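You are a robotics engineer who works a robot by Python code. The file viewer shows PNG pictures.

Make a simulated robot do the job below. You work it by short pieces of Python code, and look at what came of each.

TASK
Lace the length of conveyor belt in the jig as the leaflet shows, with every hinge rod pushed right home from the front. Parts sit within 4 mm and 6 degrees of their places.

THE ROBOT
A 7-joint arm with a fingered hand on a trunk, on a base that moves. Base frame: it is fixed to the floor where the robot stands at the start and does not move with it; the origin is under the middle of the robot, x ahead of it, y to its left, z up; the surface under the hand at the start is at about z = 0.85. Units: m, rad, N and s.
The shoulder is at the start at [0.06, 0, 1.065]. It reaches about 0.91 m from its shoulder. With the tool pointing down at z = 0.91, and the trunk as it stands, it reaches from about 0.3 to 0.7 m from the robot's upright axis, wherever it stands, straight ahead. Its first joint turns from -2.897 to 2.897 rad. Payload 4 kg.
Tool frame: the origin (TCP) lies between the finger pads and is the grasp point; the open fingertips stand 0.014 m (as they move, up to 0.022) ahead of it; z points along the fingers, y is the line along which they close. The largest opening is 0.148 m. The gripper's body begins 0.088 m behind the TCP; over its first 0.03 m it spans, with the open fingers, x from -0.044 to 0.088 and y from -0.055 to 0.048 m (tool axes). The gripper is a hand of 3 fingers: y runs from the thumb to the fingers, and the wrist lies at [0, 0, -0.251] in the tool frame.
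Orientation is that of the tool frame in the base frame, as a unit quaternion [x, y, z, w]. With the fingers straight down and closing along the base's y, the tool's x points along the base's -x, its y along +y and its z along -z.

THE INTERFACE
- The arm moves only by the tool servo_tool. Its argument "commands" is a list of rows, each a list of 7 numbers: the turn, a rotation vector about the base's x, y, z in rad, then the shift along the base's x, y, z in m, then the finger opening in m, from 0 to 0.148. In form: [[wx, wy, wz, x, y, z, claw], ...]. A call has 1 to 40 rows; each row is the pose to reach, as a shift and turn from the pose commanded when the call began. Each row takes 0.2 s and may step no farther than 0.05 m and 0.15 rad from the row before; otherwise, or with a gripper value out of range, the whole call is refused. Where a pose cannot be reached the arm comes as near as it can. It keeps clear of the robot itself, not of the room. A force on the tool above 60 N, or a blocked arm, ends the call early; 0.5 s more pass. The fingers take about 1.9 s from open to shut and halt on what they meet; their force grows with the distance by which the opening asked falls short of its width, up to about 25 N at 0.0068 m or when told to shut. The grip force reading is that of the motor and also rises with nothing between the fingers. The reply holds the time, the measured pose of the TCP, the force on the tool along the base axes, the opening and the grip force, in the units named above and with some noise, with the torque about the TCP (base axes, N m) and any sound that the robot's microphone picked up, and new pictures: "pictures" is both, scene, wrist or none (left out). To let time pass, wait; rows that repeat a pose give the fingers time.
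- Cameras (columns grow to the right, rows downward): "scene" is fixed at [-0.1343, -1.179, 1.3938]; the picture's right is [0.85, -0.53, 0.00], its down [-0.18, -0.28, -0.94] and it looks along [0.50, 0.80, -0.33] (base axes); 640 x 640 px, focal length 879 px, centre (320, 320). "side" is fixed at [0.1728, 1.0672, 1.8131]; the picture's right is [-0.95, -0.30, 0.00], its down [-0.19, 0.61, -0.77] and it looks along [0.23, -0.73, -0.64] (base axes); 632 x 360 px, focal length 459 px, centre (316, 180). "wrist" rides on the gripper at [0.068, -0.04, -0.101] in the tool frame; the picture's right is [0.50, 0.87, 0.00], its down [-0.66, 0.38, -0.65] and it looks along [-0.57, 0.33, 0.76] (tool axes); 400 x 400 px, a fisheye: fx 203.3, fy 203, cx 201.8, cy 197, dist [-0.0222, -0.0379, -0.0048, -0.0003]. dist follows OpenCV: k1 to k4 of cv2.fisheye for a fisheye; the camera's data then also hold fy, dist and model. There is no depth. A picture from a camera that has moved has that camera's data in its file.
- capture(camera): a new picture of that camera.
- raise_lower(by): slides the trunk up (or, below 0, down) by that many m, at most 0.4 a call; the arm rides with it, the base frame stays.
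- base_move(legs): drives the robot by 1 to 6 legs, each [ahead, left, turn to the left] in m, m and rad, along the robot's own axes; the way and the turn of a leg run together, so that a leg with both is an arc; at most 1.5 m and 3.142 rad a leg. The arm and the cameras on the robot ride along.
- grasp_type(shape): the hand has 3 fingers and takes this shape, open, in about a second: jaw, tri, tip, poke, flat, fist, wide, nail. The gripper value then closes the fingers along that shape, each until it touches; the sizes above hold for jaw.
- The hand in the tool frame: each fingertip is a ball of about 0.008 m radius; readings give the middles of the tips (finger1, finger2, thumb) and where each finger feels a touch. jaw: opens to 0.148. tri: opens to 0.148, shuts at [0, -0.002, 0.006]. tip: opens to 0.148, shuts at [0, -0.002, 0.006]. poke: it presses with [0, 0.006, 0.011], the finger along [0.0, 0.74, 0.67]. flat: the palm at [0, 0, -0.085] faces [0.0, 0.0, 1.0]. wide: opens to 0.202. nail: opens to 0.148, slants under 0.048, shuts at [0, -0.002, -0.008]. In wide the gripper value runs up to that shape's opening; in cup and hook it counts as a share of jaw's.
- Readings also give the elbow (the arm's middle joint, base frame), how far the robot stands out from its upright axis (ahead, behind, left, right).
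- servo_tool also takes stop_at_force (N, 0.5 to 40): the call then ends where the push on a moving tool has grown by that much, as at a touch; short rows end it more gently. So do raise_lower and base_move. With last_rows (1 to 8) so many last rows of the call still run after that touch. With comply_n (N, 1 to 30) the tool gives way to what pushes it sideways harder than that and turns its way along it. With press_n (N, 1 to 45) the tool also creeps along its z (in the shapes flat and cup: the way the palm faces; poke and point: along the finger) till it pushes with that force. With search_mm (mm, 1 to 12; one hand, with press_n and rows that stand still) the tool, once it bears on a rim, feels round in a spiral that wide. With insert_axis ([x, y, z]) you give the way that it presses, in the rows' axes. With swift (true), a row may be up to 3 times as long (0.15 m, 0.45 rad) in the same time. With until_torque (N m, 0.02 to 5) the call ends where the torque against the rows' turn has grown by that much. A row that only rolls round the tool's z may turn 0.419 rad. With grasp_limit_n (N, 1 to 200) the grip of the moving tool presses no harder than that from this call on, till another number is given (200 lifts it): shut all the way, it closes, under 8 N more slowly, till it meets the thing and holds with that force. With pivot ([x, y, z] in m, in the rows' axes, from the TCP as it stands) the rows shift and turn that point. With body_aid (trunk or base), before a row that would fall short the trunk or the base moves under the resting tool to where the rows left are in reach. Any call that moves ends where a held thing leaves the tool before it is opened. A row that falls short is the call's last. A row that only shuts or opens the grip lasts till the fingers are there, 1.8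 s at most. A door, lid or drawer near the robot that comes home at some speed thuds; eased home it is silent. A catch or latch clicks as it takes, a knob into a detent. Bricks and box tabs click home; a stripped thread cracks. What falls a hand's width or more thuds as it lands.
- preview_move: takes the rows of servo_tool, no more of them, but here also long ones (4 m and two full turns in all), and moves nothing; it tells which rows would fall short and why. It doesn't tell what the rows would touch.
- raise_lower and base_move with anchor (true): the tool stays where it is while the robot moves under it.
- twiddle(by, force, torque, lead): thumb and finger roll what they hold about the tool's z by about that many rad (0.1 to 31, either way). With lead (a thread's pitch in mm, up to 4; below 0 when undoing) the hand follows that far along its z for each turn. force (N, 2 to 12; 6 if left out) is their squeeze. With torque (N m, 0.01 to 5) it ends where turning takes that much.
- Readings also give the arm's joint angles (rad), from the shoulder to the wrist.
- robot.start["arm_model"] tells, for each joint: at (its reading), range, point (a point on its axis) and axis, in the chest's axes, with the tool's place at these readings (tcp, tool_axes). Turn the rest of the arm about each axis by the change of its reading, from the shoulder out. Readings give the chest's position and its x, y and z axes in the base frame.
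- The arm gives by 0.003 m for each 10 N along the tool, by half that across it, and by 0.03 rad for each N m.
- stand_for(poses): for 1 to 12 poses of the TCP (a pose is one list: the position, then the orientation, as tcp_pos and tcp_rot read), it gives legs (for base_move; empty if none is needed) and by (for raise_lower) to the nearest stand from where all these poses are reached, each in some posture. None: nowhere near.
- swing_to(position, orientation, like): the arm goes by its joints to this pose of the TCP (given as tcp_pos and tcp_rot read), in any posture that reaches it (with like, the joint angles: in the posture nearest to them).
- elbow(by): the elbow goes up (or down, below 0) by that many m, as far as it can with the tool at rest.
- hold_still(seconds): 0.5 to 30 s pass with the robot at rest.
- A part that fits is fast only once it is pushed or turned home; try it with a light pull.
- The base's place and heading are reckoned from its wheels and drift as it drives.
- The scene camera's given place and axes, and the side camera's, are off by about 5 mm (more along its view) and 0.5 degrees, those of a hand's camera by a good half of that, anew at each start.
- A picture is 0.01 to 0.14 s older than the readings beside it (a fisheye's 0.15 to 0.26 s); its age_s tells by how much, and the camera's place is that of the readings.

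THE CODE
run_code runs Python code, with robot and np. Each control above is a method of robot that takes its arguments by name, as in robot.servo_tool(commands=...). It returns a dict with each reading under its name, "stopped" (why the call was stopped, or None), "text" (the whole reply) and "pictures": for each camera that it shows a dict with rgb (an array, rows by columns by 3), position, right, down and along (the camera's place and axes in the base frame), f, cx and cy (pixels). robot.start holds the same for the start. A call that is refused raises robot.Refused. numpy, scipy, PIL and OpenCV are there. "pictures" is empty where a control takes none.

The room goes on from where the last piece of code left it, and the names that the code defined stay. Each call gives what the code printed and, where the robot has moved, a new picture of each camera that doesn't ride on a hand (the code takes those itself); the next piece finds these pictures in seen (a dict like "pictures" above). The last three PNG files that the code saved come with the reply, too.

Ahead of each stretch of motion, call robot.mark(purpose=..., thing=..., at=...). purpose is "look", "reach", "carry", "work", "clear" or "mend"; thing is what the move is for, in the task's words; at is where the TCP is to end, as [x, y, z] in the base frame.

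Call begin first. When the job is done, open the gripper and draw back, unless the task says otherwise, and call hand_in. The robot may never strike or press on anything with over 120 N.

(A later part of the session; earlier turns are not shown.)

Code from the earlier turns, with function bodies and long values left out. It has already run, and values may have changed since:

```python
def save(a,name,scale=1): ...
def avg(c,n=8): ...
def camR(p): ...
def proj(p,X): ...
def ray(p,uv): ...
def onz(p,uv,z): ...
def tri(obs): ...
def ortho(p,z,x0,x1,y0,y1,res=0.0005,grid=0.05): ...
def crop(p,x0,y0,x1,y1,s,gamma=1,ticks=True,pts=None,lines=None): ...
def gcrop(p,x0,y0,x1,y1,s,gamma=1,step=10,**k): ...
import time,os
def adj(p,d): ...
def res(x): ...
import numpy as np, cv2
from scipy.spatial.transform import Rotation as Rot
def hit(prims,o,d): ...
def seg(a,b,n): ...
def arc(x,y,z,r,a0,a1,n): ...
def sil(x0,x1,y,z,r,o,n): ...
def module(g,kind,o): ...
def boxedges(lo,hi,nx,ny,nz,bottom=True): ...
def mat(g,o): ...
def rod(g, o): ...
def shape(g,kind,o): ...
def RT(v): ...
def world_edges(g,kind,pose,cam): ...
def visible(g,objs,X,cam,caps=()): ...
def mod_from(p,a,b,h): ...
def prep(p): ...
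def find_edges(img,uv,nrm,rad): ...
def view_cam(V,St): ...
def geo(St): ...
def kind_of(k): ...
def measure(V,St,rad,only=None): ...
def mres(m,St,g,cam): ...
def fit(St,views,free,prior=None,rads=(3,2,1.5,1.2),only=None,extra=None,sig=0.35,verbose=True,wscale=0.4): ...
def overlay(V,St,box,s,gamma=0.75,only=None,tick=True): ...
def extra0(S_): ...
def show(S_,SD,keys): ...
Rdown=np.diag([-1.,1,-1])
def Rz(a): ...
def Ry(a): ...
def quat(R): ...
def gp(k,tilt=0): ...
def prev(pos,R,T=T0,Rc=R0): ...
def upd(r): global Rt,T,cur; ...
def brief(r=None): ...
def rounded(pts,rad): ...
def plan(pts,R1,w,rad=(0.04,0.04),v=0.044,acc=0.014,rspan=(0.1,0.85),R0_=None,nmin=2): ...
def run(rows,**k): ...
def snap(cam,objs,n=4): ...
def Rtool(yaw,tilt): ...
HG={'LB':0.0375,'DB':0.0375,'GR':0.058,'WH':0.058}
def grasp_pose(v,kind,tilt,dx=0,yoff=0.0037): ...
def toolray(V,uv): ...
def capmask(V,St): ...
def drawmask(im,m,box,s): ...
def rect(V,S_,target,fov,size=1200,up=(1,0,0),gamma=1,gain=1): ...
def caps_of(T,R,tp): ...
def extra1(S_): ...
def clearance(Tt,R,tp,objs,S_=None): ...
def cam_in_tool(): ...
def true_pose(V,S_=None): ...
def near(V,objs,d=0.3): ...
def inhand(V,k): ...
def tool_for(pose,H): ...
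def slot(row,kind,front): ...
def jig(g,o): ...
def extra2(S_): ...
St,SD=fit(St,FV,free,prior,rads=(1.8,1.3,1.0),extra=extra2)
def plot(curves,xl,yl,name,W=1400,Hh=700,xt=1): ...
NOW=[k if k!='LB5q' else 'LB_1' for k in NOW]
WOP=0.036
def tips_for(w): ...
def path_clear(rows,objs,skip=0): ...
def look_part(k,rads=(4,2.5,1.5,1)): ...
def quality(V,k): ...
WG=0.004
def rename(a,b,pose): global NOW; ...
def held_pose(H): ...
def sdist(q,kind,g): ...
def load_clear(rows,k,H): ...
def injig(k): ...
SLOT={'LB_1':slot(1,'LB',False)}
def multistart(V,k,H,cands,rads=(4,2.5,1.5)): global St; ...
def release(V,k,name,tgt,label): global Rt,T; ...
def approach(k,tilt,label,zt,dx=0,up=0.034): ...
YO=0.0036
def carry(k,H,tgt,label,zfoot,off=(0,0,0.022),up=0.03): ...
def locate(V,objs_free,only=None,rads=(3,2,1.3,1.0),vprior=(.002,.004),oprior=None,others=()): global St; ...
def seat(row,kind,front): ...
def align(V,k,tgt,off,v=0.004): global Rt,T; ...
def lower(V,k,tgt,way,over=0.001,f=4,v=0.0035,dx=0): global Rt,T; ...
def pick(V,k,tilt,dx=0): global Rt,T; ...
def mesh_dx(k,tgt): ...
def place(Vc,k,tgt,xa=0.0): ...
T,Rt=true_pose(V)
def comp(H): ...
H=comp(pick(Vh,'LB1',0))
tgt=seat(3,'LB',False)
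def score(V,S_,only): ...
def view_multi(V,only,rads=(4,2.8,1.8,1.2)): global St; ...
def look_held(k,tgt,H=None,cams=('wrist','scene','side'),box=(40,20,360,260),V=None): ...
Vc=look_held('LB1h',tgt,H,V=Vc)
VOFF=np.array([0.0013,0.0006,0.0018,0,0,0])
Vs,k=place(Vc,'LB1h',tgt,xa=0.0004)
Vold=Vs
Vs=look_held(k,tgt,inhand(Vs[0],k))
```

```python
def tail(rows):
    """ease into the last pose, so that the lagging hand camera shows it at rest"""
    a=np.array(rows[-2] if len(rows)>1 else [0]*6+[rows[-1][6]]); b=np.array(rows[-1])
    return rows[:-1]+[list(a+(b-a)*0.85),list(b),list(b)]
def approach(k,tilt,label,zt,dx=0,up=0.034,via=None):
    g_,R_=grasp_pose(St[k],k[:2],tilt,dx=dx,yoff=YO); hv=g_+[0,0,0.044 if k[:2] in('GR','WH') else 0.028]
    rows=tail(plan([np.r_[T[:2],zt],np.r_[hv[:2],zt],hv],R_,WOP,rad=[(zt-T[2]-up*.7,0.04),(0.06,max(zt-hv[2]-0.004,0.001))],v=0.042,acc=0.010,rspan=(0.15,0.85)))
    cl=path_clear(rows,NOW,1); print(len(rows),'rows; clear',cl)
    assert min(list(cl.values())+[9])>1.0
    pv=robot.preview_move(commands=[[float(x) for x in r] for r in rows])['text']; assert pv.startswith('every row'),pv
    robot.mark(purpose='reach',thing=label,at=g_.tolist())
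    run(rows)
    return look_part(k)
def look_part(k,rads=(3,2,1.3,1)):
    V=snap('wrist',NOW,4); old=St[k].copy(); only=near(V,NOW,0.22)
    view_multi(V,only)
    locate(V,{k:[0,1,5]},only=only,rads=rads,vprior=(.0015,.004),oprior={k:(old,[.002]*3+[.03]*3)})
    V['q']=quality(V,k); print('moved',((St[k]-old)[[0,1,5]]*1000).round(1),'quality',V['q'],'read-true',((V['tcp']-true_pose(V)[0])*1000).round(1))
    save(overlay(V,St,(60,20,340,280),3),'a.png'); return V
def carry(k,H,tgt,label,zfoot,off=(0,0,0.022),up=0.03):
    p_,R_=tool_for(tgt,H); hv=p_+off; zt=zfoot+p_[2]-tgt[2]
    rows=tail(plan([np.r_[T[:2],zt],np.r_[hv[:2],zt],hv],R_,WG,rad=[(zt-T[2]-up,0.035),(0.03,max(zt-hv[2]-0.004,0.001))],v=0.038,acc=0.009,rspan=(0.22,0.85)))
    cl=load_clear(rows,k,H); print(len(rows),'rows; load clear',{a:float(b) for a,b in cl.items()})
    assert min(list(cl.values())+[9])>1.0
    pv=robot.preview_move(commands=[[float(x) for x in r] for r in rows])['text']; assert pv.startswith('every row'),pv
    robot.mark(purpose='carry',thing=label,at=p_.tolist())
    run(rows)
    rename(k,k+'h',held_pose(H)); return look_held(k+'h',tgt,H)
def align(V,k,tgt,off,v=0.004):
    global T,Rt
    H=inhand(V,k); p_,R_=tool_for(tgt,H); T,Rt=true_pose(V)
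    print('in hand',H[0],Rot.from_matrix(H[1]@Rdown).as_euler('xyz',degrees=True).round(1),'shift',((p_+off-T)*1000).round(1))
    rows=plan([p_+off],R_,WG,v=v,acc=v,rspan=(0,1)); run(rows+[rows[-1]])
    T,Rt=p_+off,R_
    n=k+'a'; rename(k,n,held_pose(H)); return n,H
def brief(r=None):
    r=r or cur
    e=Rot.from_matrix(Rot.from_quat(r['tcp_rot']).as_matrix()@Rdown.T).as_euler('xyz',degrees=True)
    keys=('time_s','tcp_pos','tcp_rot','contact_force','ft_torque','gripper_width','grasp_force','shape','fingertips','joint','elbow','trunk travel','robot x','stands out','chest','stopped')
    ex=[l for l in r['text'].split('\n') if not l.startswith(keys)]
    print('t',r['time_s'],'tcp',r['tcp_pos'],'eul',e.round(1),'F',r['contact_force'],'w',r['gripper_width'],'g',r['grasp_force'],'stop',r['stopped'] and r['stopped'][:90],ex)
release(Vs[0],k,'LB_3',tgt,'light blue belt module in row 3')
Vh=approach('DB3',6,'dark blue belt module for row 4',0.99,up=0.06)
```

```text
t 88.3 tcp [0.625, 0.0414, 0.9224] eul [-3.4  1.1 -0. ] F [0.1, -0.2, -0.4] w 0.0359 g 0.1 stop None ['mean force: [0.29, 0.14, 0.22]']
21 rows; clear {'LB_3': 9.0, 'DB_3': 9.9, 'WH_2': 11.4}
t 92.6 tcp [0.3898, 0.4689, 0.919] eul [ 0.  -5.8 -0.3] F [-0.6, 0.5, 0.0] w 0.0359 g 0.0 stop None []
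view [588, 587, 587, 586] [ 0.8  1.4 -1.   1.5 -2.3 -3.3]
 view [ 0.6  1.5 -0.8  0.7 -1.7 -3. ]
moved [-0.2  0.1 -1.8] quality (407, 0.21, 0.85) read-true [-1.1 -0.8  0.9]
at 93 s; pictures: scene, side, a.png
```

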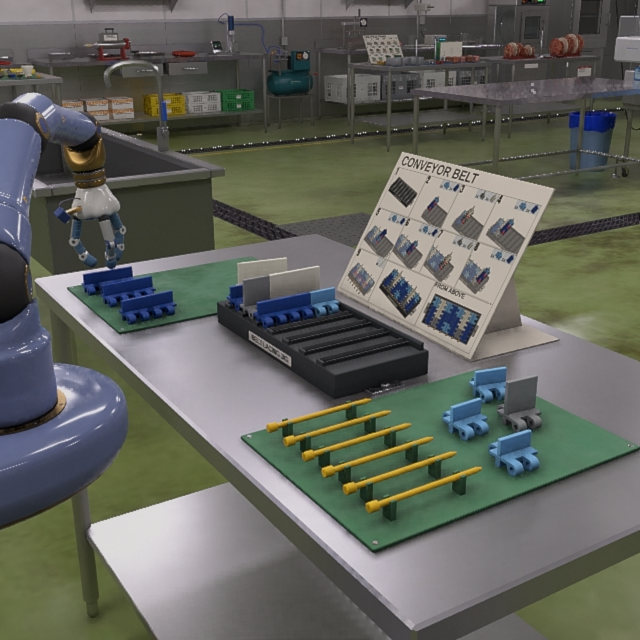

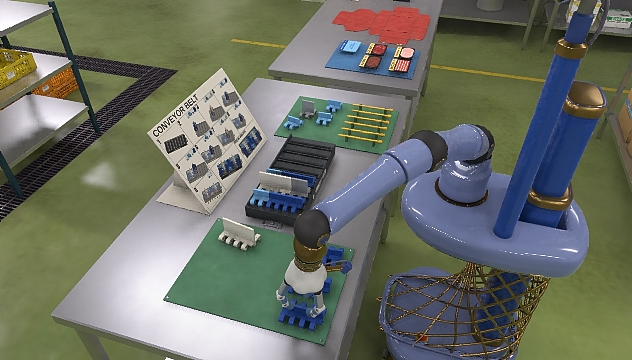

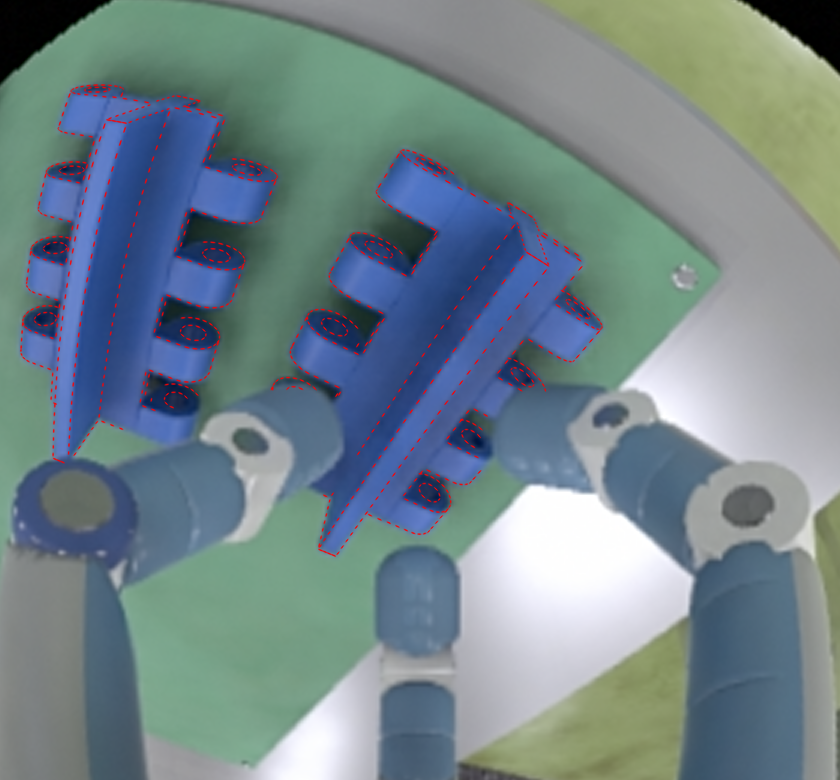

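```python
VOFF=np.array([0.001,0.001,0,0,0,0]); HG.update(LB=0.039,DB=0.039)
H=comp(pick(Vh,'DB3',6))
tgt=seat(4,'DB',False)
Vc=carry('DB3',H,tgt,'dark blue belt module to the back of row 4',0.968,off=(-0.0006,0,0.0205),up=0.05)
assert quality(Vc[0],'DB3h')[2]>0.7
Vs,k=place(Vc,'DB3h',tgt)
```

```text
t 93.9 tcp [0.3903, 0.4678, 0.8945] eul [ 0.  -5.8  0. ] F [0.4, -0.5, 0.6] w 0.0359 g 0.1 stop None []
t 95.5 tcp [0.3903, 0.4676, 0.8944] eul [ 0.  -5.8  0. ] F [0.3, -0.5, -0.2] w 0.0085 g 15.1 stop None ['mean force: [-0.01, 0.02, 0.29]', 'touch: [[0.0055, 0.0031, 0.0037], [-0.0051, 0.0017, 0.004], [0.0004, -0.005, 0.0049]]']
[[0.0067, 0.0074, 0.0034], [-0.0062, 0.007, 0.0038], [0.0005, -0.01, 0.0054]] read-goal [ 0.3 -0.4  1.6]
24 rows; load clear {'LB_3': 5.0, 'DB_3': 5.1, 'jig': 8.8}
t 100.5 tcp [0.6013, -0.0119, 0.9477] eul [-1.4 -6.1 -0.5] F [-0.4, 0.2, -0.9] w 0.0079 g 14.7 stop None ['touch: [-, [-0.0029, 0.0041, 0.004], [0.0005, -0.0048, 0.0053]]']
view [807, 807, 807, 806] [ 0.6  0.9 -1.9  1.4 -3.   0.3]
[173, 173, 173, 173, 173, 92, 85]
 view [ 0.4  0.9 -1.9  1.2 -3.9 -0.1]
off target [ 0.4  0.3 20.8 42.3 -3.2 -0.8] quality (302, 0.29, 0.77) (516, 0.16, 0.89)
   LB_3 [-0.9 -0.2  2.2]   DB_3 [-1.2 -0.3  2.6]
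in hand [ 0.0034 -0.0012  0.0385] [-3.7  6.1 -0.5] shift [-0.9  1.3 -2.7]
t 101.4 tcp [0.6021, -0.0096, 0.945] eul [-3.9 -5.7 -0.1] F [-1.2, 0.6, -0.5] w 0.0079 g 14.9 stop None ['touch: [-, -, [-0.0005, -0.0046, 0.0049]]']
view [808, 807, 807, 807] [ 0.   1.8 -1.   2.3 -4.   1. ]
[175, 175, 174, 174, 174, 174, 174]
 view [ 0.1  1.8 -1.1  2.4 -3.5  1.2]
off target [-1.   1.4 17.  -0.1  2.1  0.2] quality (302, 0.25, 0.77) (509, 0.14, 0.86)
   LB_3 [-1.  -0.2  1.9]   DB_3 [-1.1 -0.3  2.8]
in hand [ 0.0033 -0.0012  0.0382] shift [  0.3  -1.4 -17. ] turn [ 0.0001 -0.0021 -0.0002]
t 103.3 tcp [0.6011, -0.0115, 0.9264] eul [-3.8 -5.7 -0.3] F [-0.2, 0.4, 3.1] w 0.0081 g 14.5 stop None ['touch: [-, -, [0.0004, -0.0044, 0.0049]]']
7 rows; left [ 0.6  1.  -0.2]
view [717, 716, 716, 709] [ 1.4 -0.2 -1.2  0.9 -4.4 -0.5]
[150, 150, 150, 150, 150, 150, 147]
 view [ 1.4 -0.2 -1.2  0.9 -4.6 -0.6]
off target [-0.5 -0.5  0.3  9.  -2.3  1.2] quality (273, 0.24, 0.76) (494, 0.15, 0.86)
   LB_3 [-0.9 -0.3  1.9]   DB_3 [-1.1 -0.3  2.2]
at 103 s; pictures: scene, side, a.png
```

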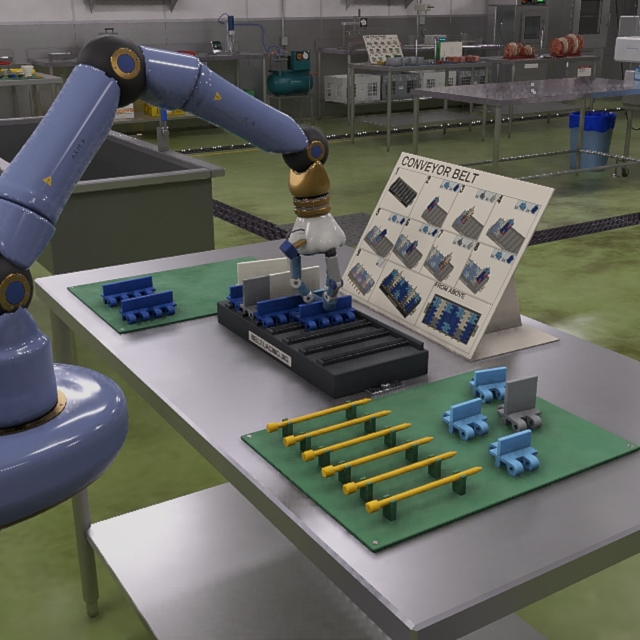

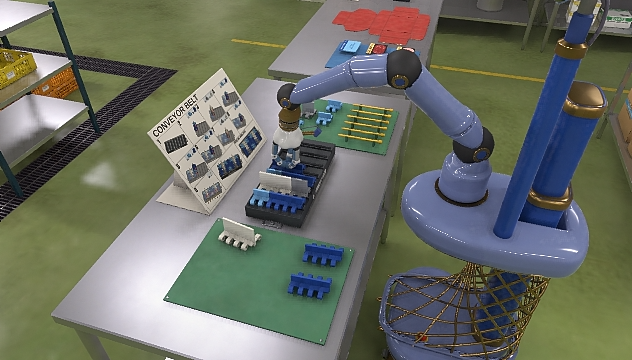

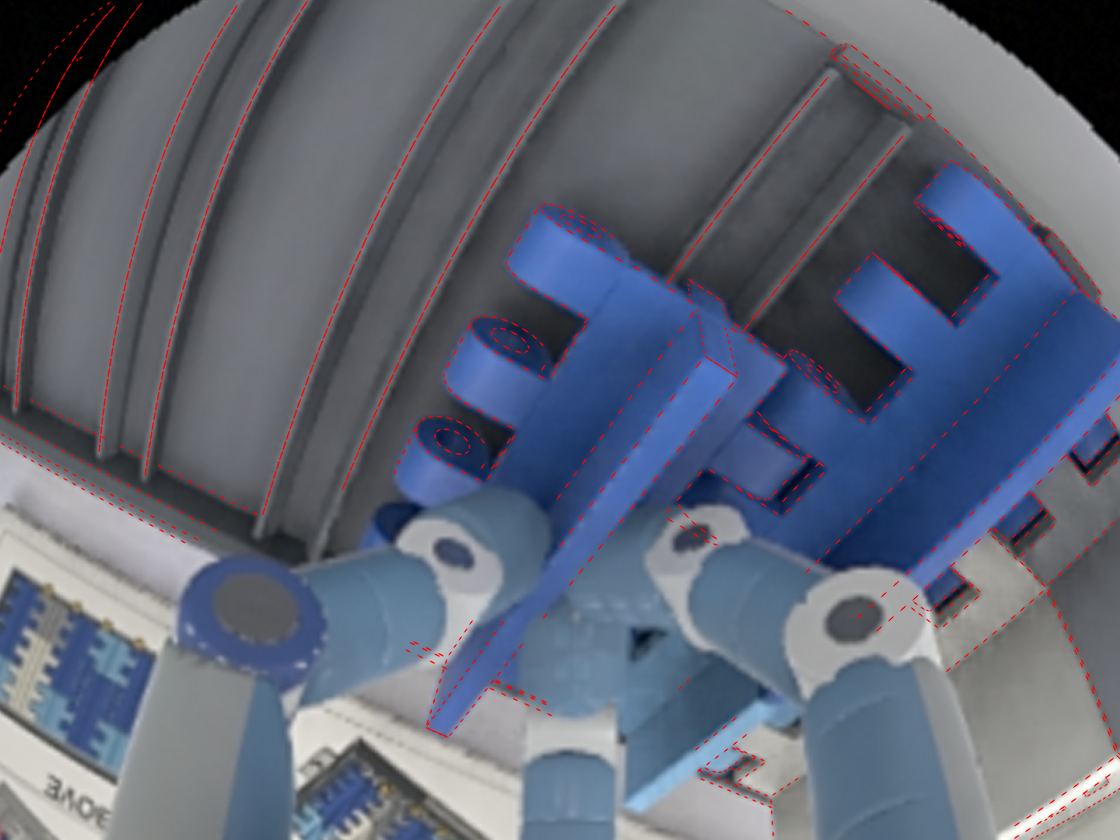

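```python
release(Vs[0],k,'DB_4',tgt,'dark blue belt module in row 4')
Vh=approach('LB3',4,'light blue belt module for row 4',0.972,up=0.036)
```

```text
t 104.9 tcp [0.6007, -0.0129, 0.926] eul [-3.9 -5.7 -0.3] F [0.0, -0.2, 0.5] w 0.0372 g 0.2 stop None ['mean force: [0.29, 0.95, 0.59]']
17 rows; clear {'DB_4': 8.5}
t 108.4 tcp [0.5842, -0.3862, 0.9204] eul [-0.2 -4.   0.2] F [0.0, 0.0, 0.5] w 0.0368 g 0.1 stop None []
view [548, 547, 547, 547] [ 0.4 -0.2  0.8  2.4 -1.5 -0.5]
 view [ 0.3 -0.1  0.9  1.9 -1.3 -0.6]
moved [-0.1  0.1  1.6] quality (241, 0.19, 0.85) read-true [-0.5  0.7 -0.3]
at 108 s; pictures: scene, side, a.png
```

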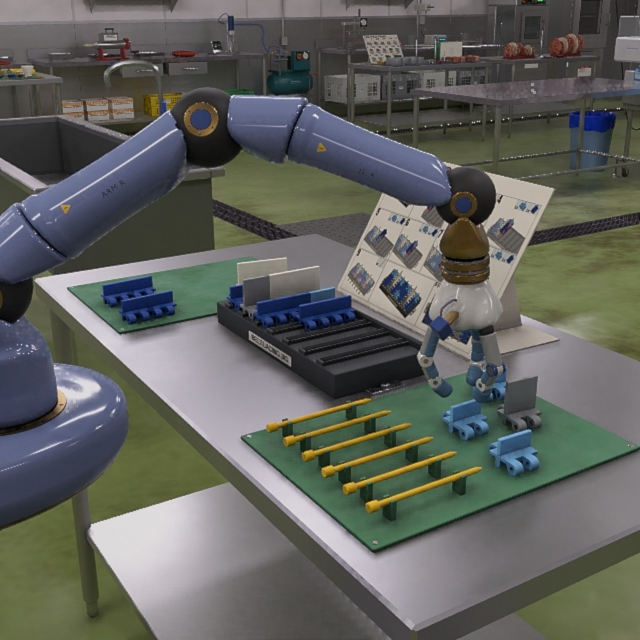

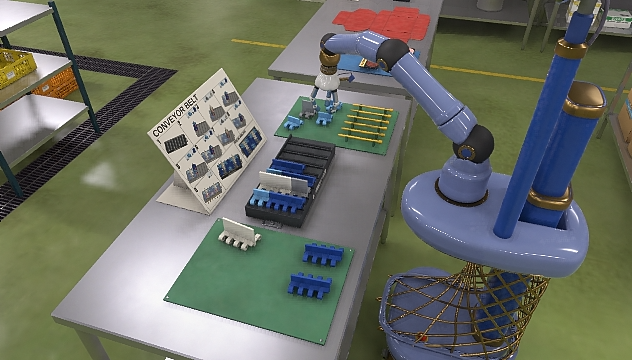

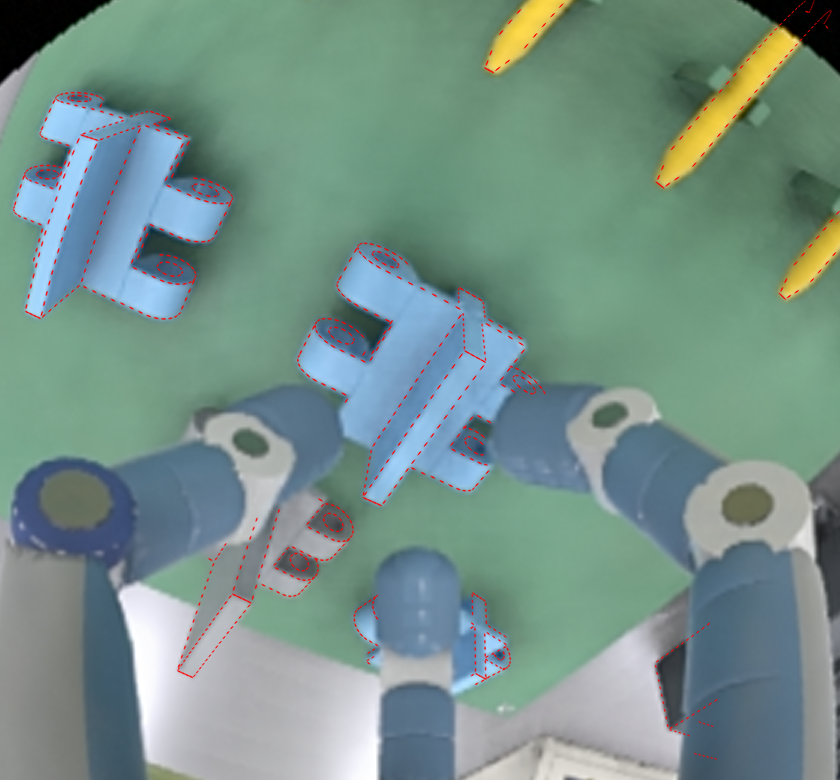

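```python
def comp(H):
    Q=Rot.from_rotvec([-0.042,0,-0.010]).as_matrix(); piv=np.array([0,-0.0036,0.005])
    return piv+Q@(H[0]-piv)+[0,0,-0.0012],Q@H[1]
H=comp(pick(Vh,'LB3',4))
tgt=seat(4,'LB',True)
Vc=carry('LB3',H,tgt,'light blue belt module to the front of row 4',0.938,off=(-0.005,0,0.0205),up=0.045)
assert quality(Vc[0],'LB3h')[2]>0.7
Vs,k=place(Vc,'LB3h',tgt,xa=-0.0003)
```

```text
t 109.6 tcp [0.5865, -0.384, 0.8931] eul [ 0.2 -4.2  0.7] F [-0.4, -0.3, 0.4] w 0.0368 g 0.1 stop None []
t 111.5 tcp [0.5865, -0.384, 0.8931] eul [ 0.1 -4.2  0.7] F [0.3, -0.4, 0.0] w 0.01 g 15.2 stop None ['mean force: [0.21, 0.01, 0.37]', 'touch: [[0.0036, 0.0013, 0.0042], [-0.0045, 0.0025, 0.0039], [0.0002, -0.0054, 0.0041]]']
[[0.0067, 0.006, 0.0034], [-0.0063, 0.0059, 0.0032], [0.0003, -0.0097, 0.006]] read-goal [1.6 1.9 0.3]
19 rows; load clear {'DB_4': 5.2, 'DB_3': 4.9}
t 115.4 tcp [0.5219, -0.0075, 0.9461] eul [-2.4 -4.  -0.4] F [-0.3, -0.2, -1.0] w 0.0097 g 15.0 stop None ['touch: [[0.0029, 0.0032, 0.0039], -, [-0.0005, -0.0047, 0.0057]]']
view [745, 745, 745, 744] [ 0.5 -0.1  1.6  2.1 -6.1 -2.4]
[115, 115, 115, 115, 115, 115, 113]
 view [ 0.5 -0.1  1.5  2.1 -7.1 -2.5]
off target [ -4.2   3.4  21.   18.    1.2 -17. ] quality (175, 0.21, 0.81) (635, 0.25, 0.76)
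   LB_3 [-0.8 -0.4  2.3]   DB_4 [-0.7 -0.4 -1. ]   DB_3 [-1.3 -0.3 -0.4]
in hand [ 0.002  -0.0018  0.037 ] [-3.4  4.5  0.4] shift [ 3.2 -2.8 -2.9]
t 116.3 tcp [0.5251, -0.0123, 0.9438] eul [-3.1 -4.1  0.6] F [-0.8, -0.3, -0.5] w 0.0097 g 14.9 stop None ['touch: [[0.0029, 0.0033, 0.0042], -, [-0.0001, -0.0062, 0.0051]]']
view [785, 784, 784, 784, 762] [-0.4  1.4  0.1  1.5 -5.3 -3.4]
[113, 113, 112, 112, 112, 112, 112]
 view [-0.4  1.3  0.   1.9 -5.4 -2.8]
off target [-1.4  0.2 17.8  3.4 -5.   2.1] quality (177, 0.25, 0.78) (645, 0.24, 0.76)
   LB_3 [-0.8 -0.5  3.3]   DB_4 [-0.7 -0.4 -2.5]   DB_3 [-1.3 -0.4 -0.4]
in hand [ 0.0019 -0.0021  0.0373] shift [  1.   -0.1 -17.8] turn [-0.0034  0.005  -0.0021]
t 118.0 tcp [0.5267, -0.011, 0.9251] eul [-3.6 -3.9  0.6] F [0.0, 2.7, 2.8] w 0.0097 g 15.3 stop None ['touch: [-, -, [0.0001, -0.0051, 0.0048]]']
7 rows; left [-1.5  0.9  0.1]
view [697, 696, 696, 696, 585] [-0.7 -0.5 -0.3 -0.4 -4.2 -2.2]
[110, 110, 110, 110, 110, 110, 110]
 view [-0.7 -0.6 -0.4  0.3 -5.4 -2.3]
off target [ 0.9 -1.2  0.9  4.7  1.1  2.2] quality (166, 0.28, 0.77) (624, 0.27, 0.76)
   LB_3 [-0.9 -0.5  3.8]   DB_4 [-0.  -0.6 -0.8]   DB_3 [-0.8 -0.5  1.6]
at 118 s; pictures: scene, side, a.png
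```

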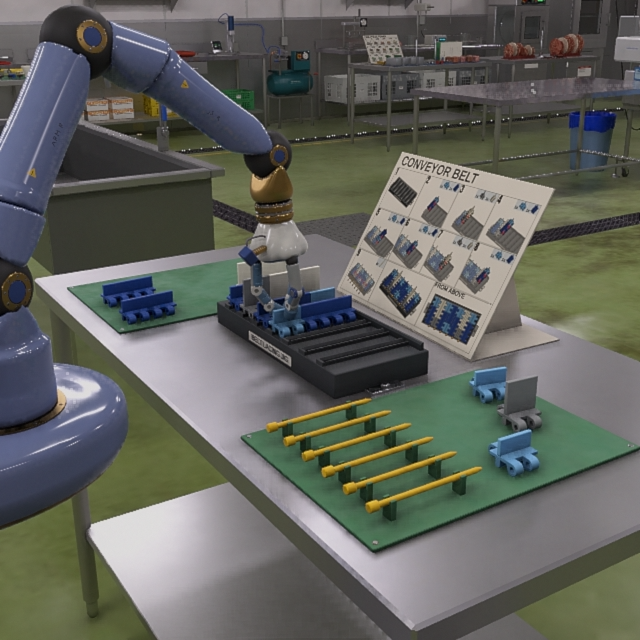

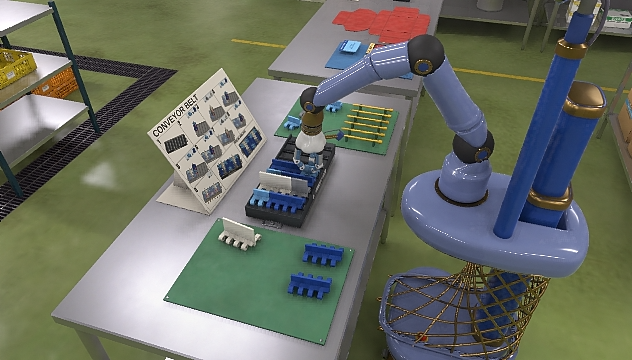

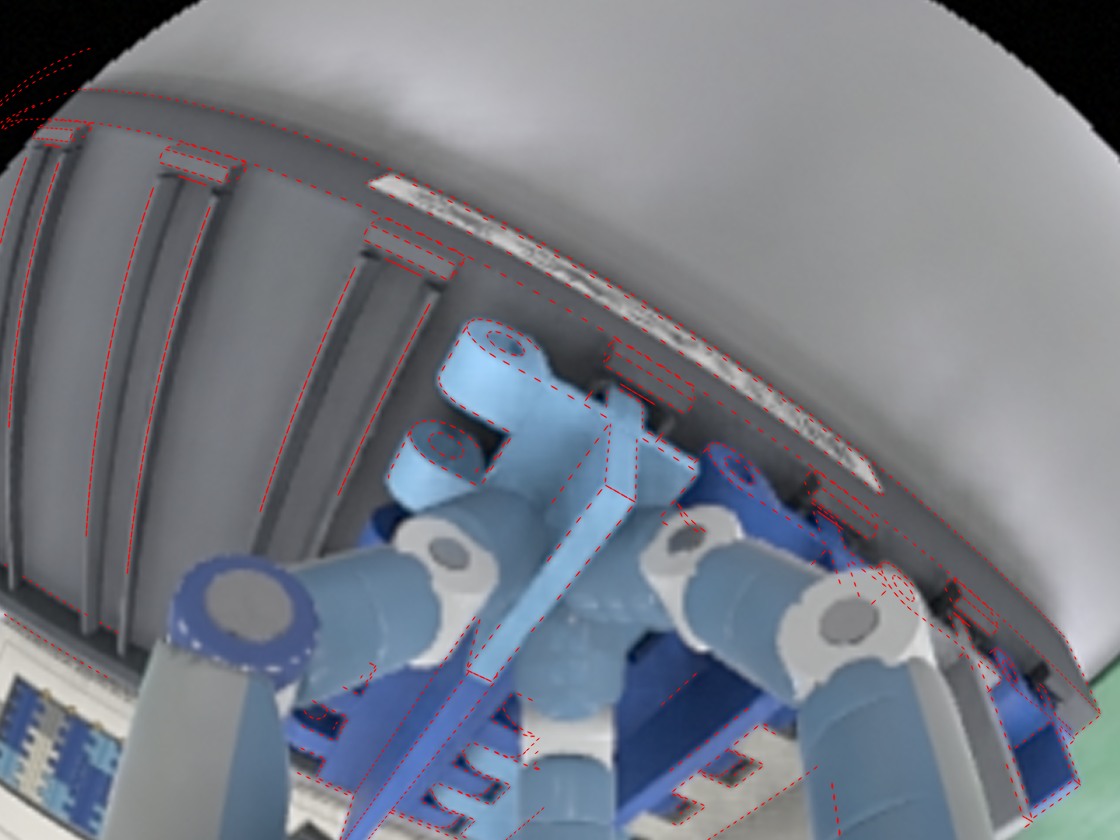

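```python
def check_last(name,tgt):
    V=[snap(c,NOW,4) for c in('wrist','scene','side')]
    only=['jig']+[o for o in NOW if injig(o) and abs(St[o][1]-tgt[1])<0.16]
    view_multi(V[0],[o for o in only if o!=name])
    S_,_=fit(St,V,{V[0]['id']:range(6),name:range(6)},{V[0]['id']:(VOFF,[.0015]*3+[.004]*3)},rads=(2.5,1.5,1),only=only,verbose=False)
    e=(S_[name]-tgt)*1000; print('after release',e.round(1)); St[name][[0,1,5]]=S_[name][[0,1,5]]
    return V,e
release(Vs[0],k,'LB_4',tgt,'light blue belt module in row 4')
V_,e=check_last('LB_4',tgt); assert abs(e[2])<0.8 and abs(e[1])<1
Vh=approach('DB2',0,'dark blue belt module for row 5',0.985,up=0.05)
```

```text
t 119.5 tcp [0.5256, -0.0129, 0.9253] eul [-3.6 -4.   0.6] F [-0.6, -0.5, 0.2] w 0.0377 g 0.1 stop None ['mean force: [-0.01, 1.33, 0.76]']
view [709, 708, 708, 708] [ 0.1  0.   0.1  2.5 -4.3  0.1]
after release [ 0.4 -0.5 -0.   1.   1.1  4.9]
19 rows; clear {'LB_4': 8.2, 'DB_4': 11.1}
t 123.6 tcp [0.3999, 0.383, 0.9199] eul [0.  0.5 3.9] F [0.0, 0.1, 0.2] w 0.0373 g 0.0 stop None []
view [544, 543, 543, 543] [-0.2  0.4 -1.3  0.1 -3.4 -2.1]
 view [-0.2  0.6 -1.1 -0.2 -2.1 -3. ]
moved [ 0.   0.2 -2.7] quality (405, 0.24, 0.82) read-true [-0.9 -0.4  1.1]
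at 124 s; pictures: scene, side, a.png
```

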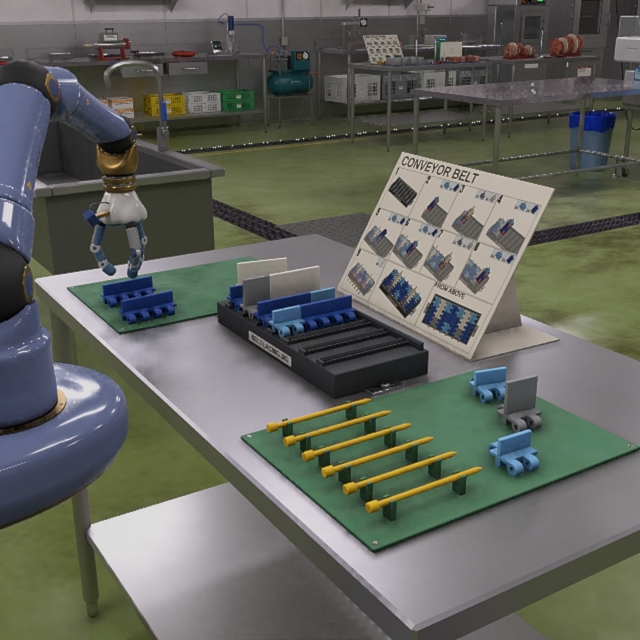

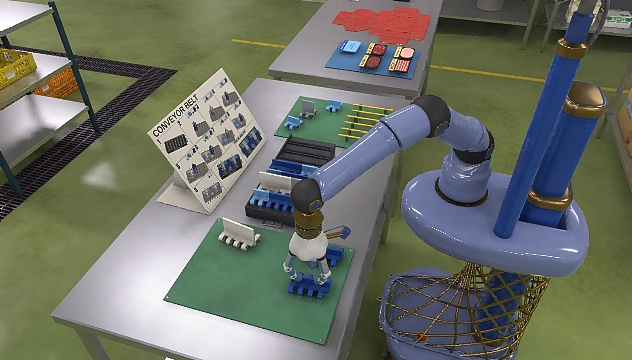

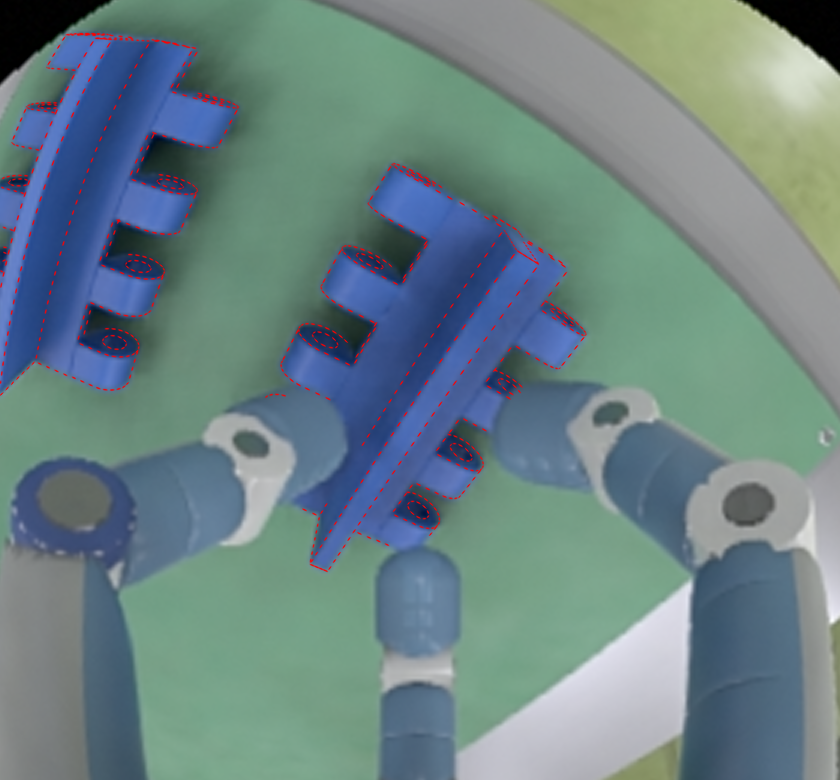

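```python
H=comp(pick(Vh,'DB2',0))
tgt=seat(5,'DB',True)
Vc=carry('DB2',H,tgt,'dark blue belt module to the front of row 5',0.968,off=(0,0,0.0205),up=0.05)
assert quality(Vc[0],'DB2h')[2]>0.7
Vs,k=place(Vc,'DB2h',tgt)
```

```text
t 124.6 tcp [0.4001, 0.3792, 0.8936] eul [0.  0.5 3.9] F [0.2, 0.0, -0.4] w 0.0373 g 0.1 stop None []
t 126.3 tcp [0.4001, 0.3792, 0.8937] eul [0.  0.5 3.9] F [0.5, 0.2, 0.6] w 0.0117 g 14.7 stop None ['mean force: [0.03, 0.09, 0.03]', 'touch: [[0.0041, 0.0014, 0.0041], [-0.0042, 0.0015, 0.0041], [0.0006, -0.0072, 0.0043]]']
[[0.0056, 0.0044, 0.0032], [-0.0066, 0.0052, 0.0028], [0.0007, -0.0117, 0.0046]] read-goal [ 0.4 -1.8  0.9]
23 rows; load clear {'LB_4': 5.1, 'DB_4': 5.0}
t 131.1 tcp [0.5516, -0.0625, 0.9456] eul [-2.3  0.1 -0.3] F [0.0, 0.5, -0.1] w 0.0107 g 15.1 stop None ['touch: [[0.0044, -0.0011, 0.0038], [-0.0056, -0.0015, 0.0046], [0.0002, -0.0085, 0.0043]]']
view [771, 766, 721, 718, 718, 717, 717, 717, 714, 710, 702] [ 0.2  2.1 -0.3  1.7 -5.4 -1.5]
[167, 146, 83, 61, 61, 57, 48]
 view [ 0.1  2.2 -0.3  1.5 -5.5 -1.7]
off target [ -0.2  -4.7  19.6 -22.6 -19.9 -17.9] quality (294, 0.28, 0.75) (727, 0.33, 0.77)
   LB_4 [ 0.4 -0.3  5.6]   DB_4 [ 0.2 -0.5 -0.2]
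in hand [ 0.0005 -0.0061  0.0376] [-0.9 -0.7  0.6] shift [ 1.   3.9 -1.3]
t 131.8 tcp [0.5527, -0.0584, 0.9452] eul [-1.6  1.2  0.7] F [-0.2, -0.3, 0.1] w 0.0107 g 14.5 stop None ['touch: [[0.0056, -0.0011, 0.0041], [-0.0048, -0.0017, 0.0048], [0.0005, -0.008, 0.005]]']
view [757, 730, 729, 726, 721, 718, 718, 717, 714, 714, 708] [ 0.1 -0.1 -0.3 -1.4 -9.4 -8.6]
[179, 178, 178, 178, 178, 178, 178]
 view [ 0.1 -0.  -0.3 -1.8 -9.8 -8.9]
off target [-0.1 -2.1 19.6 -8.5 -3.7 -8.6] quality (294, 0.25, 0.82) (739, 0.38, 0.66)
   LB_4 [ 0.3 -0.2  6. ]   DB_4 [ 0.3 -0.5  1.2]
in hand [ 0.0005 -0.0061  0.0373] shift [  0.5   1.8 -19.5] turn [0.0084 0.0037 0.0086]
t 133.7 tcp [0.5534, -0.0576, 0.9248] eul [-0.8  1.4  1.1] F [-0.7, -2.2, 2.2] w 0.0111 g 14.8 stop None ['touch: [[0.0049, -0.001, 0.0042], [-0.0055, -0.0008, 0.0038], [-0.0003, -0.0074, 0.0051]]']
7 rows; left [ 0.1 -0.6  0.3]
view [743, 728, 712, 711, 711, 710, 710, 709, 709, 707, 706] [-0.5 -0.9 -0.5  0.4 -2.8 -1.4]
[159, 158, 158, 158, 158, 157, 151]
 view [-0.6 -0.9 -0.6  0.8 -3.4 -1.4]
off target [ 0.5  0.2  0.1 -3.5 -4.6  0.2] quality (272, 0.27, 0.79) (757, 0.42, 0.62)
   LB_4 [ 0.3 -0.3  5.4]   DB_4 [ 0.2 -0.5  1. ]
at 134 s; pictures: scene, side, a.png
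```

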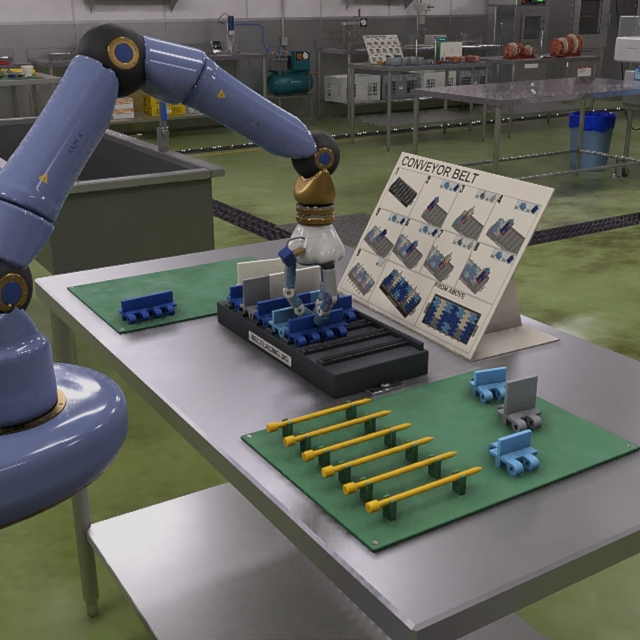

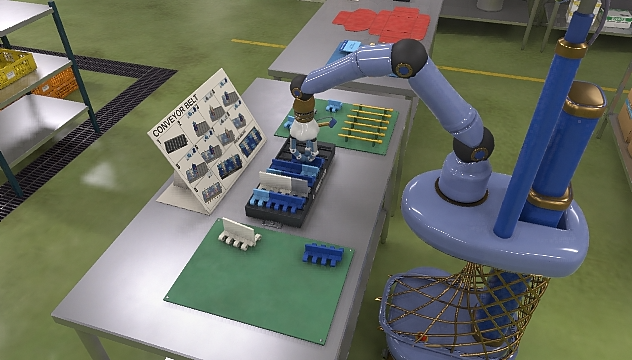

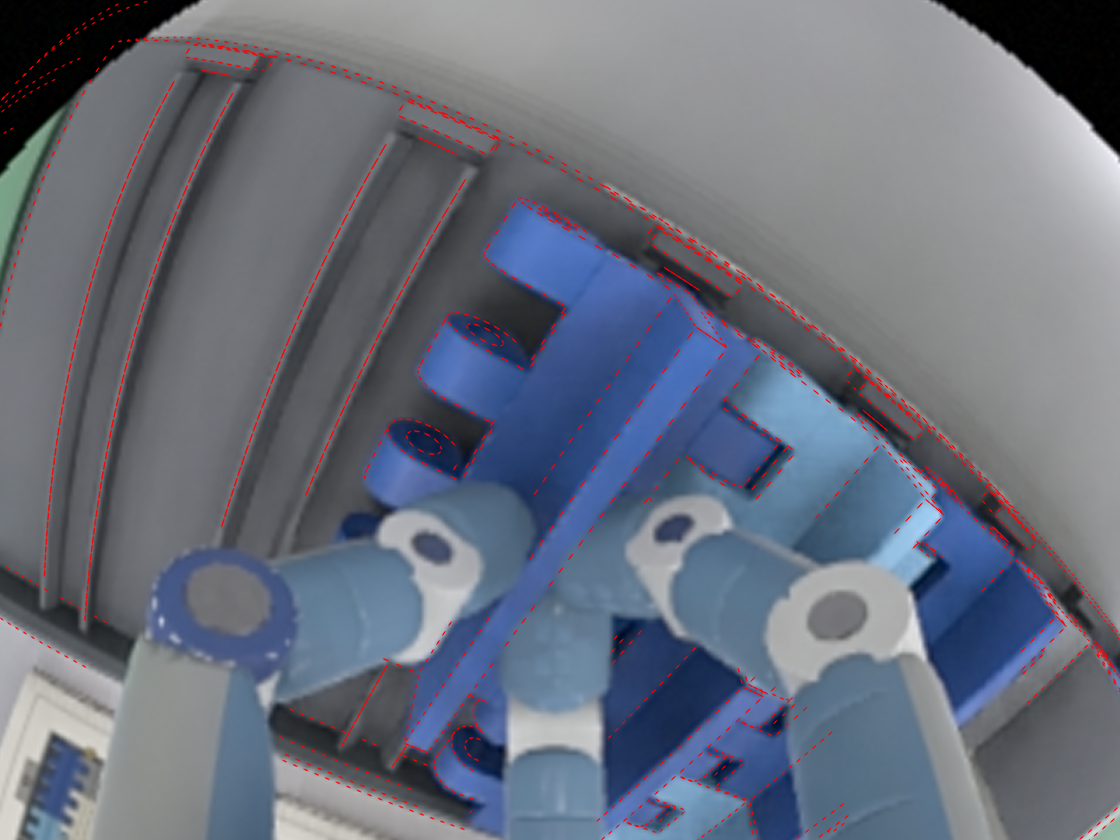

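```python
release(Vs[0],k,'DB_5',tgt,'dark blue belt module in row 5')
V_,e=check_last('DB_5',tgt); assert abs(e[2])<0.8 and abs(e[1])<1
Vh=approach('LB4',9,'light blue belt module for row 5',0.968,up=0.036)
```

```text
t 135.1 tcp [0.5538, -0.0573, 0.9253] eul [-0.7  1.4  1.1] F [0.4, 0.6, 0.3] w 0.0368 g 0.1 stop None ['mean force: [-0.39, -0.52, 0.87]']
view [742, 742, 740, 738, 707] [ 1.2  0.9 -0.7  2.  -2.6 -2.3]
after release [ 0.6  0.2 -0.  -4.4 -2.8  0.5]
18 rows; clear {'DB_5': 12.6, 'LB4': 14.3}
t 139.1 tcp [0.5734, -0.4876, 0.9199] eul [ 0.1 -8.7 -1.8] F [-0.3, 0.2, 0.5] w 0.0361 g 0.0 stop None []
view [446, 446, 446, 445] [ 0.7  0.9  0.6  2.3 -2.8 -0.4]
 view [ 1.   1.1  0.5  2.3 -2.1  0. ]
moved [ 0.3  0.2 -1. ] quality (242, 0.21, 0.86) read-true [-0.6 -1.2  0.5]
at 139 s; pictures: scene, side, a.png
```

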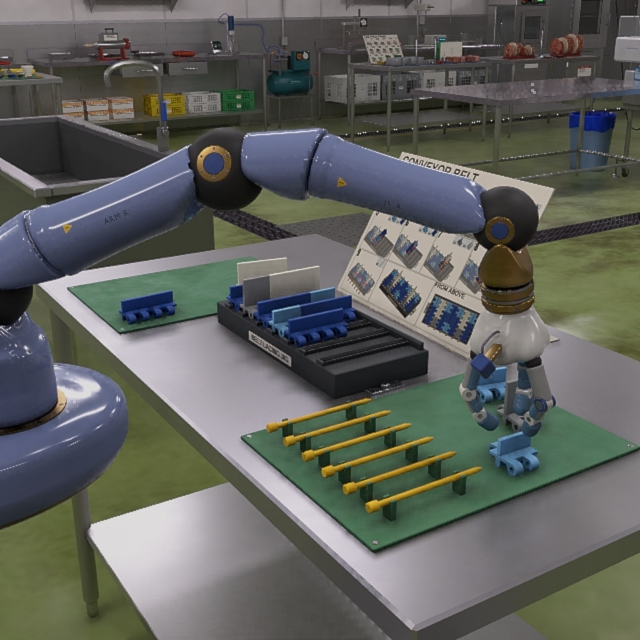

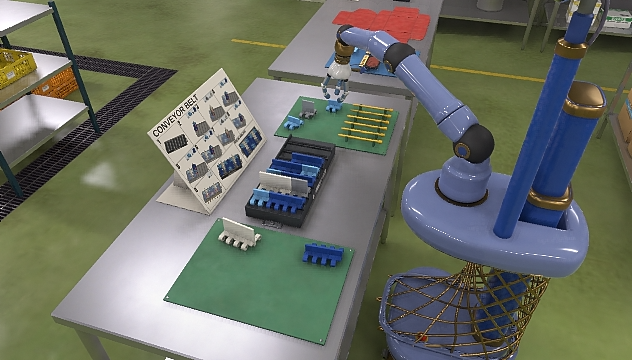

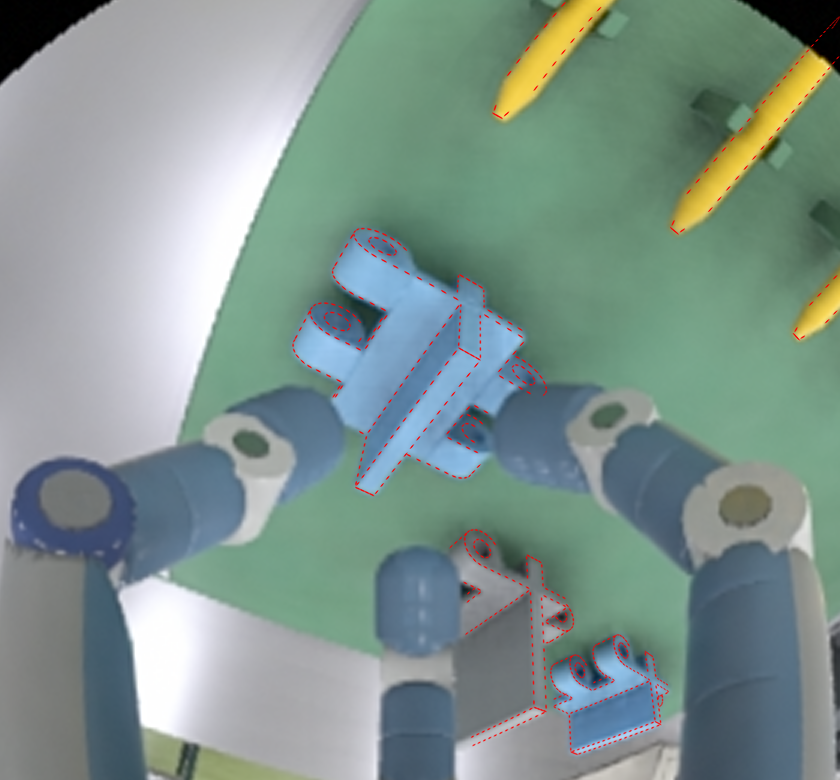

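```python
def place(Vc,k,tgt,xa=0.0,bias=0.0):
    dx=mesh_dx(k,tgt)+bias; e=St[k]-tgt; V=Vc
    if np.hypot(e[0]-dx,e[1]*0.6)>0.0015 or np.abs(e[3:]).max()>0.02:
        k,H=align(Vc[0],k,tgt,np.array([dx+xa,0,0.0182])); V=look_held(k,tgt,H); dx=mesh_dx(k,tgt)+bias; e=St[k]-tgt
        q=quality(V[0],k); assert q[2]>0.65 and np.hypot(e[0],e[1])<0.003, 'look first'
    z0=min(0.017,e[2]) 
    k,H=lower(V[0],k,tgt,[(0,0,z0)],dx=dx)
    V=look_held(k,tgt,H); return V,k
def comp(H):
    Q=Rot.from_rotvec([-0.036,0,-0.008]).as_matrix(); piv=np.array([0,-0.0036,0.005])
    return piv+Q@(H[0]-piv)+[0,0,-0.0012],Q@H[1]
H=comp(pick(Vh,'LB4',9))
tgt=seat(5,'LB',False)
Vc=carry('LB4',H,tgt,'light blue belt module to the back of row 5',0.938,off=(0.005,0,0.0205),up=0.05)
assert quality(Vc[0],'LB4h')[2]>0.7
Vs,k=place(Vc,'LB4h',tgt,xa=0.0005,bias=-0.0002)
```

```text
t 140.4 tcp [0.5766, -0.4884, 0.8932] eul [-0.1 -8.9 -2.3] F [-0.4, 0.2, 0.0] w 0.0361 g 0.0 stop None []
t 142.1 tcp [0.5766, -0.4885, 0.8932] eul [-0.1 -8.9 -2.3] F [-0.1, -1.3, 1.0] w 0.0098 g 15.2 stop None ['mean force: [0.04, -0.06, -0.35]', 'touch: [[0.0035, 0.0008, 0.0051], [-0.004, 0.002, 0.0036], [-0.0005, -0.007, 0.0043]]']
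[[0.0059, 0.0048, 0.004], [-0.006, 0.0049, 0.0031], [-0.0008, -0.0115, 0.0055]] read-goal [ 2.  -0.5  0.5]
20 rows; load clear {'DB_5': 5.3, 'DB_4': 5.4, 'jig': 7.3}
t 146.2 tcp [0.6326, -0.0621, 0.9475] eul [-1.9 -9.1 -0.7] F [-0.9, 0.0, -0.1] w 0.0097 g 15.2 stop None ['touch: [[0.0046, 0.0005, 0.0052], [-0.0046, 0.0002, 0.0042], [-0.0002, -0.0079, 0.0052]]']
view [876, 875, 875, 874, 631] [-0.6  0.  -1.2  1.3 -2.6  2. ]
[109, 48, 47, 38, 32, 30, 27]
 view [-0.5  0.1 -1.2  1.  -2.2  2.7]
off target [  7.   -3.7  21.7  -6.2 -12.6  26.6] quality (170, 0.23, 0.81) (269, 0.13, 0.92)
   LB_4 [ 0.4 -0.5  4.4]   DB_5 [0.8 0.3 2.2]   DB_4 [ 0.1 -0.4  2.2]
in hand [ 0.0046 -0.0055  0.0368] [-2.   8.5 -2.4] shift [-6.1  3.5 -3.4]
t 147.1 tcp [0.6279, -0.0587, 0.9426] eul [-2.2 -8.1 -2. ] F [-0.6, 0.0, -1.1] w 0.0093 g 14.5 stop None ['touch: [[0.0043, -0.0009, 0.0051], [-0.0046, -0.0002, 0.0044], [0.0003, -0.0083, 0.0053]]']
view [893, 893, 893, 893, 397] [ 1.5 -0.4  0.8 -0.2 -6.2  5.6]
[110, 109, 109, 109, 109, 109, 109]
 view [ 1.4 -0.4  0.8 -0.7 -6.1  5.3]
off target [  1.5  -0.7  18.7 -20.6   6.2   0.3] quality (163, 0.22, 0.85) (270, 0.15, 0.89)
   LB_4 [ 0.4 -0.5  3.7]   DB_5 [0.7 0.4 2. ]   DB_4 [-0.2 -0.3  2.2]
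in hand [ 0.0046 -0.0059  0.0374] shift [ -2.1  -0.  -18.5] turn [ 0.0206 -0.0062 -0.0003]
t 149.4 tcp [0.6264, -0.0583, 0.9253] eul [-0.6 -8.4 -2.1] F [-0.2, -0.4, 1.8] w 0.0093 g 15.0 stop stopped in row 7: the force on the tool changed by as much as was asked; the commanded pos ['touch: [[0.004, -0.0012, 0.0045], [-0.0046, -0.0002, 0.0038], [0.0004, -0.0087, 0.0052]]']
7 rows; left [ 0.6 -0.2  0.2]
view [632, 630, 629, 628] [ 0.7  0.5 -1.   0.4 -2.3  1.3]
[86, 85, 85, 85, 85, 85, 84]
 view [ 0.3  0.4 -0.9  0.8 -3.4  1.9]
off target [-1.6  0.1 -0.1 -3.5  0.2 -6.2] quality (128, 0.19, 0.84) (270, 0.16, 0.86)
   LB_4 [-0.1 -0.5  1.1]   DB_5 [-0.7  0.2 -2. ]   DB_4 [-0.5 -0.2  0.9]
at 149 s; pictures: scene, side, a.png
```

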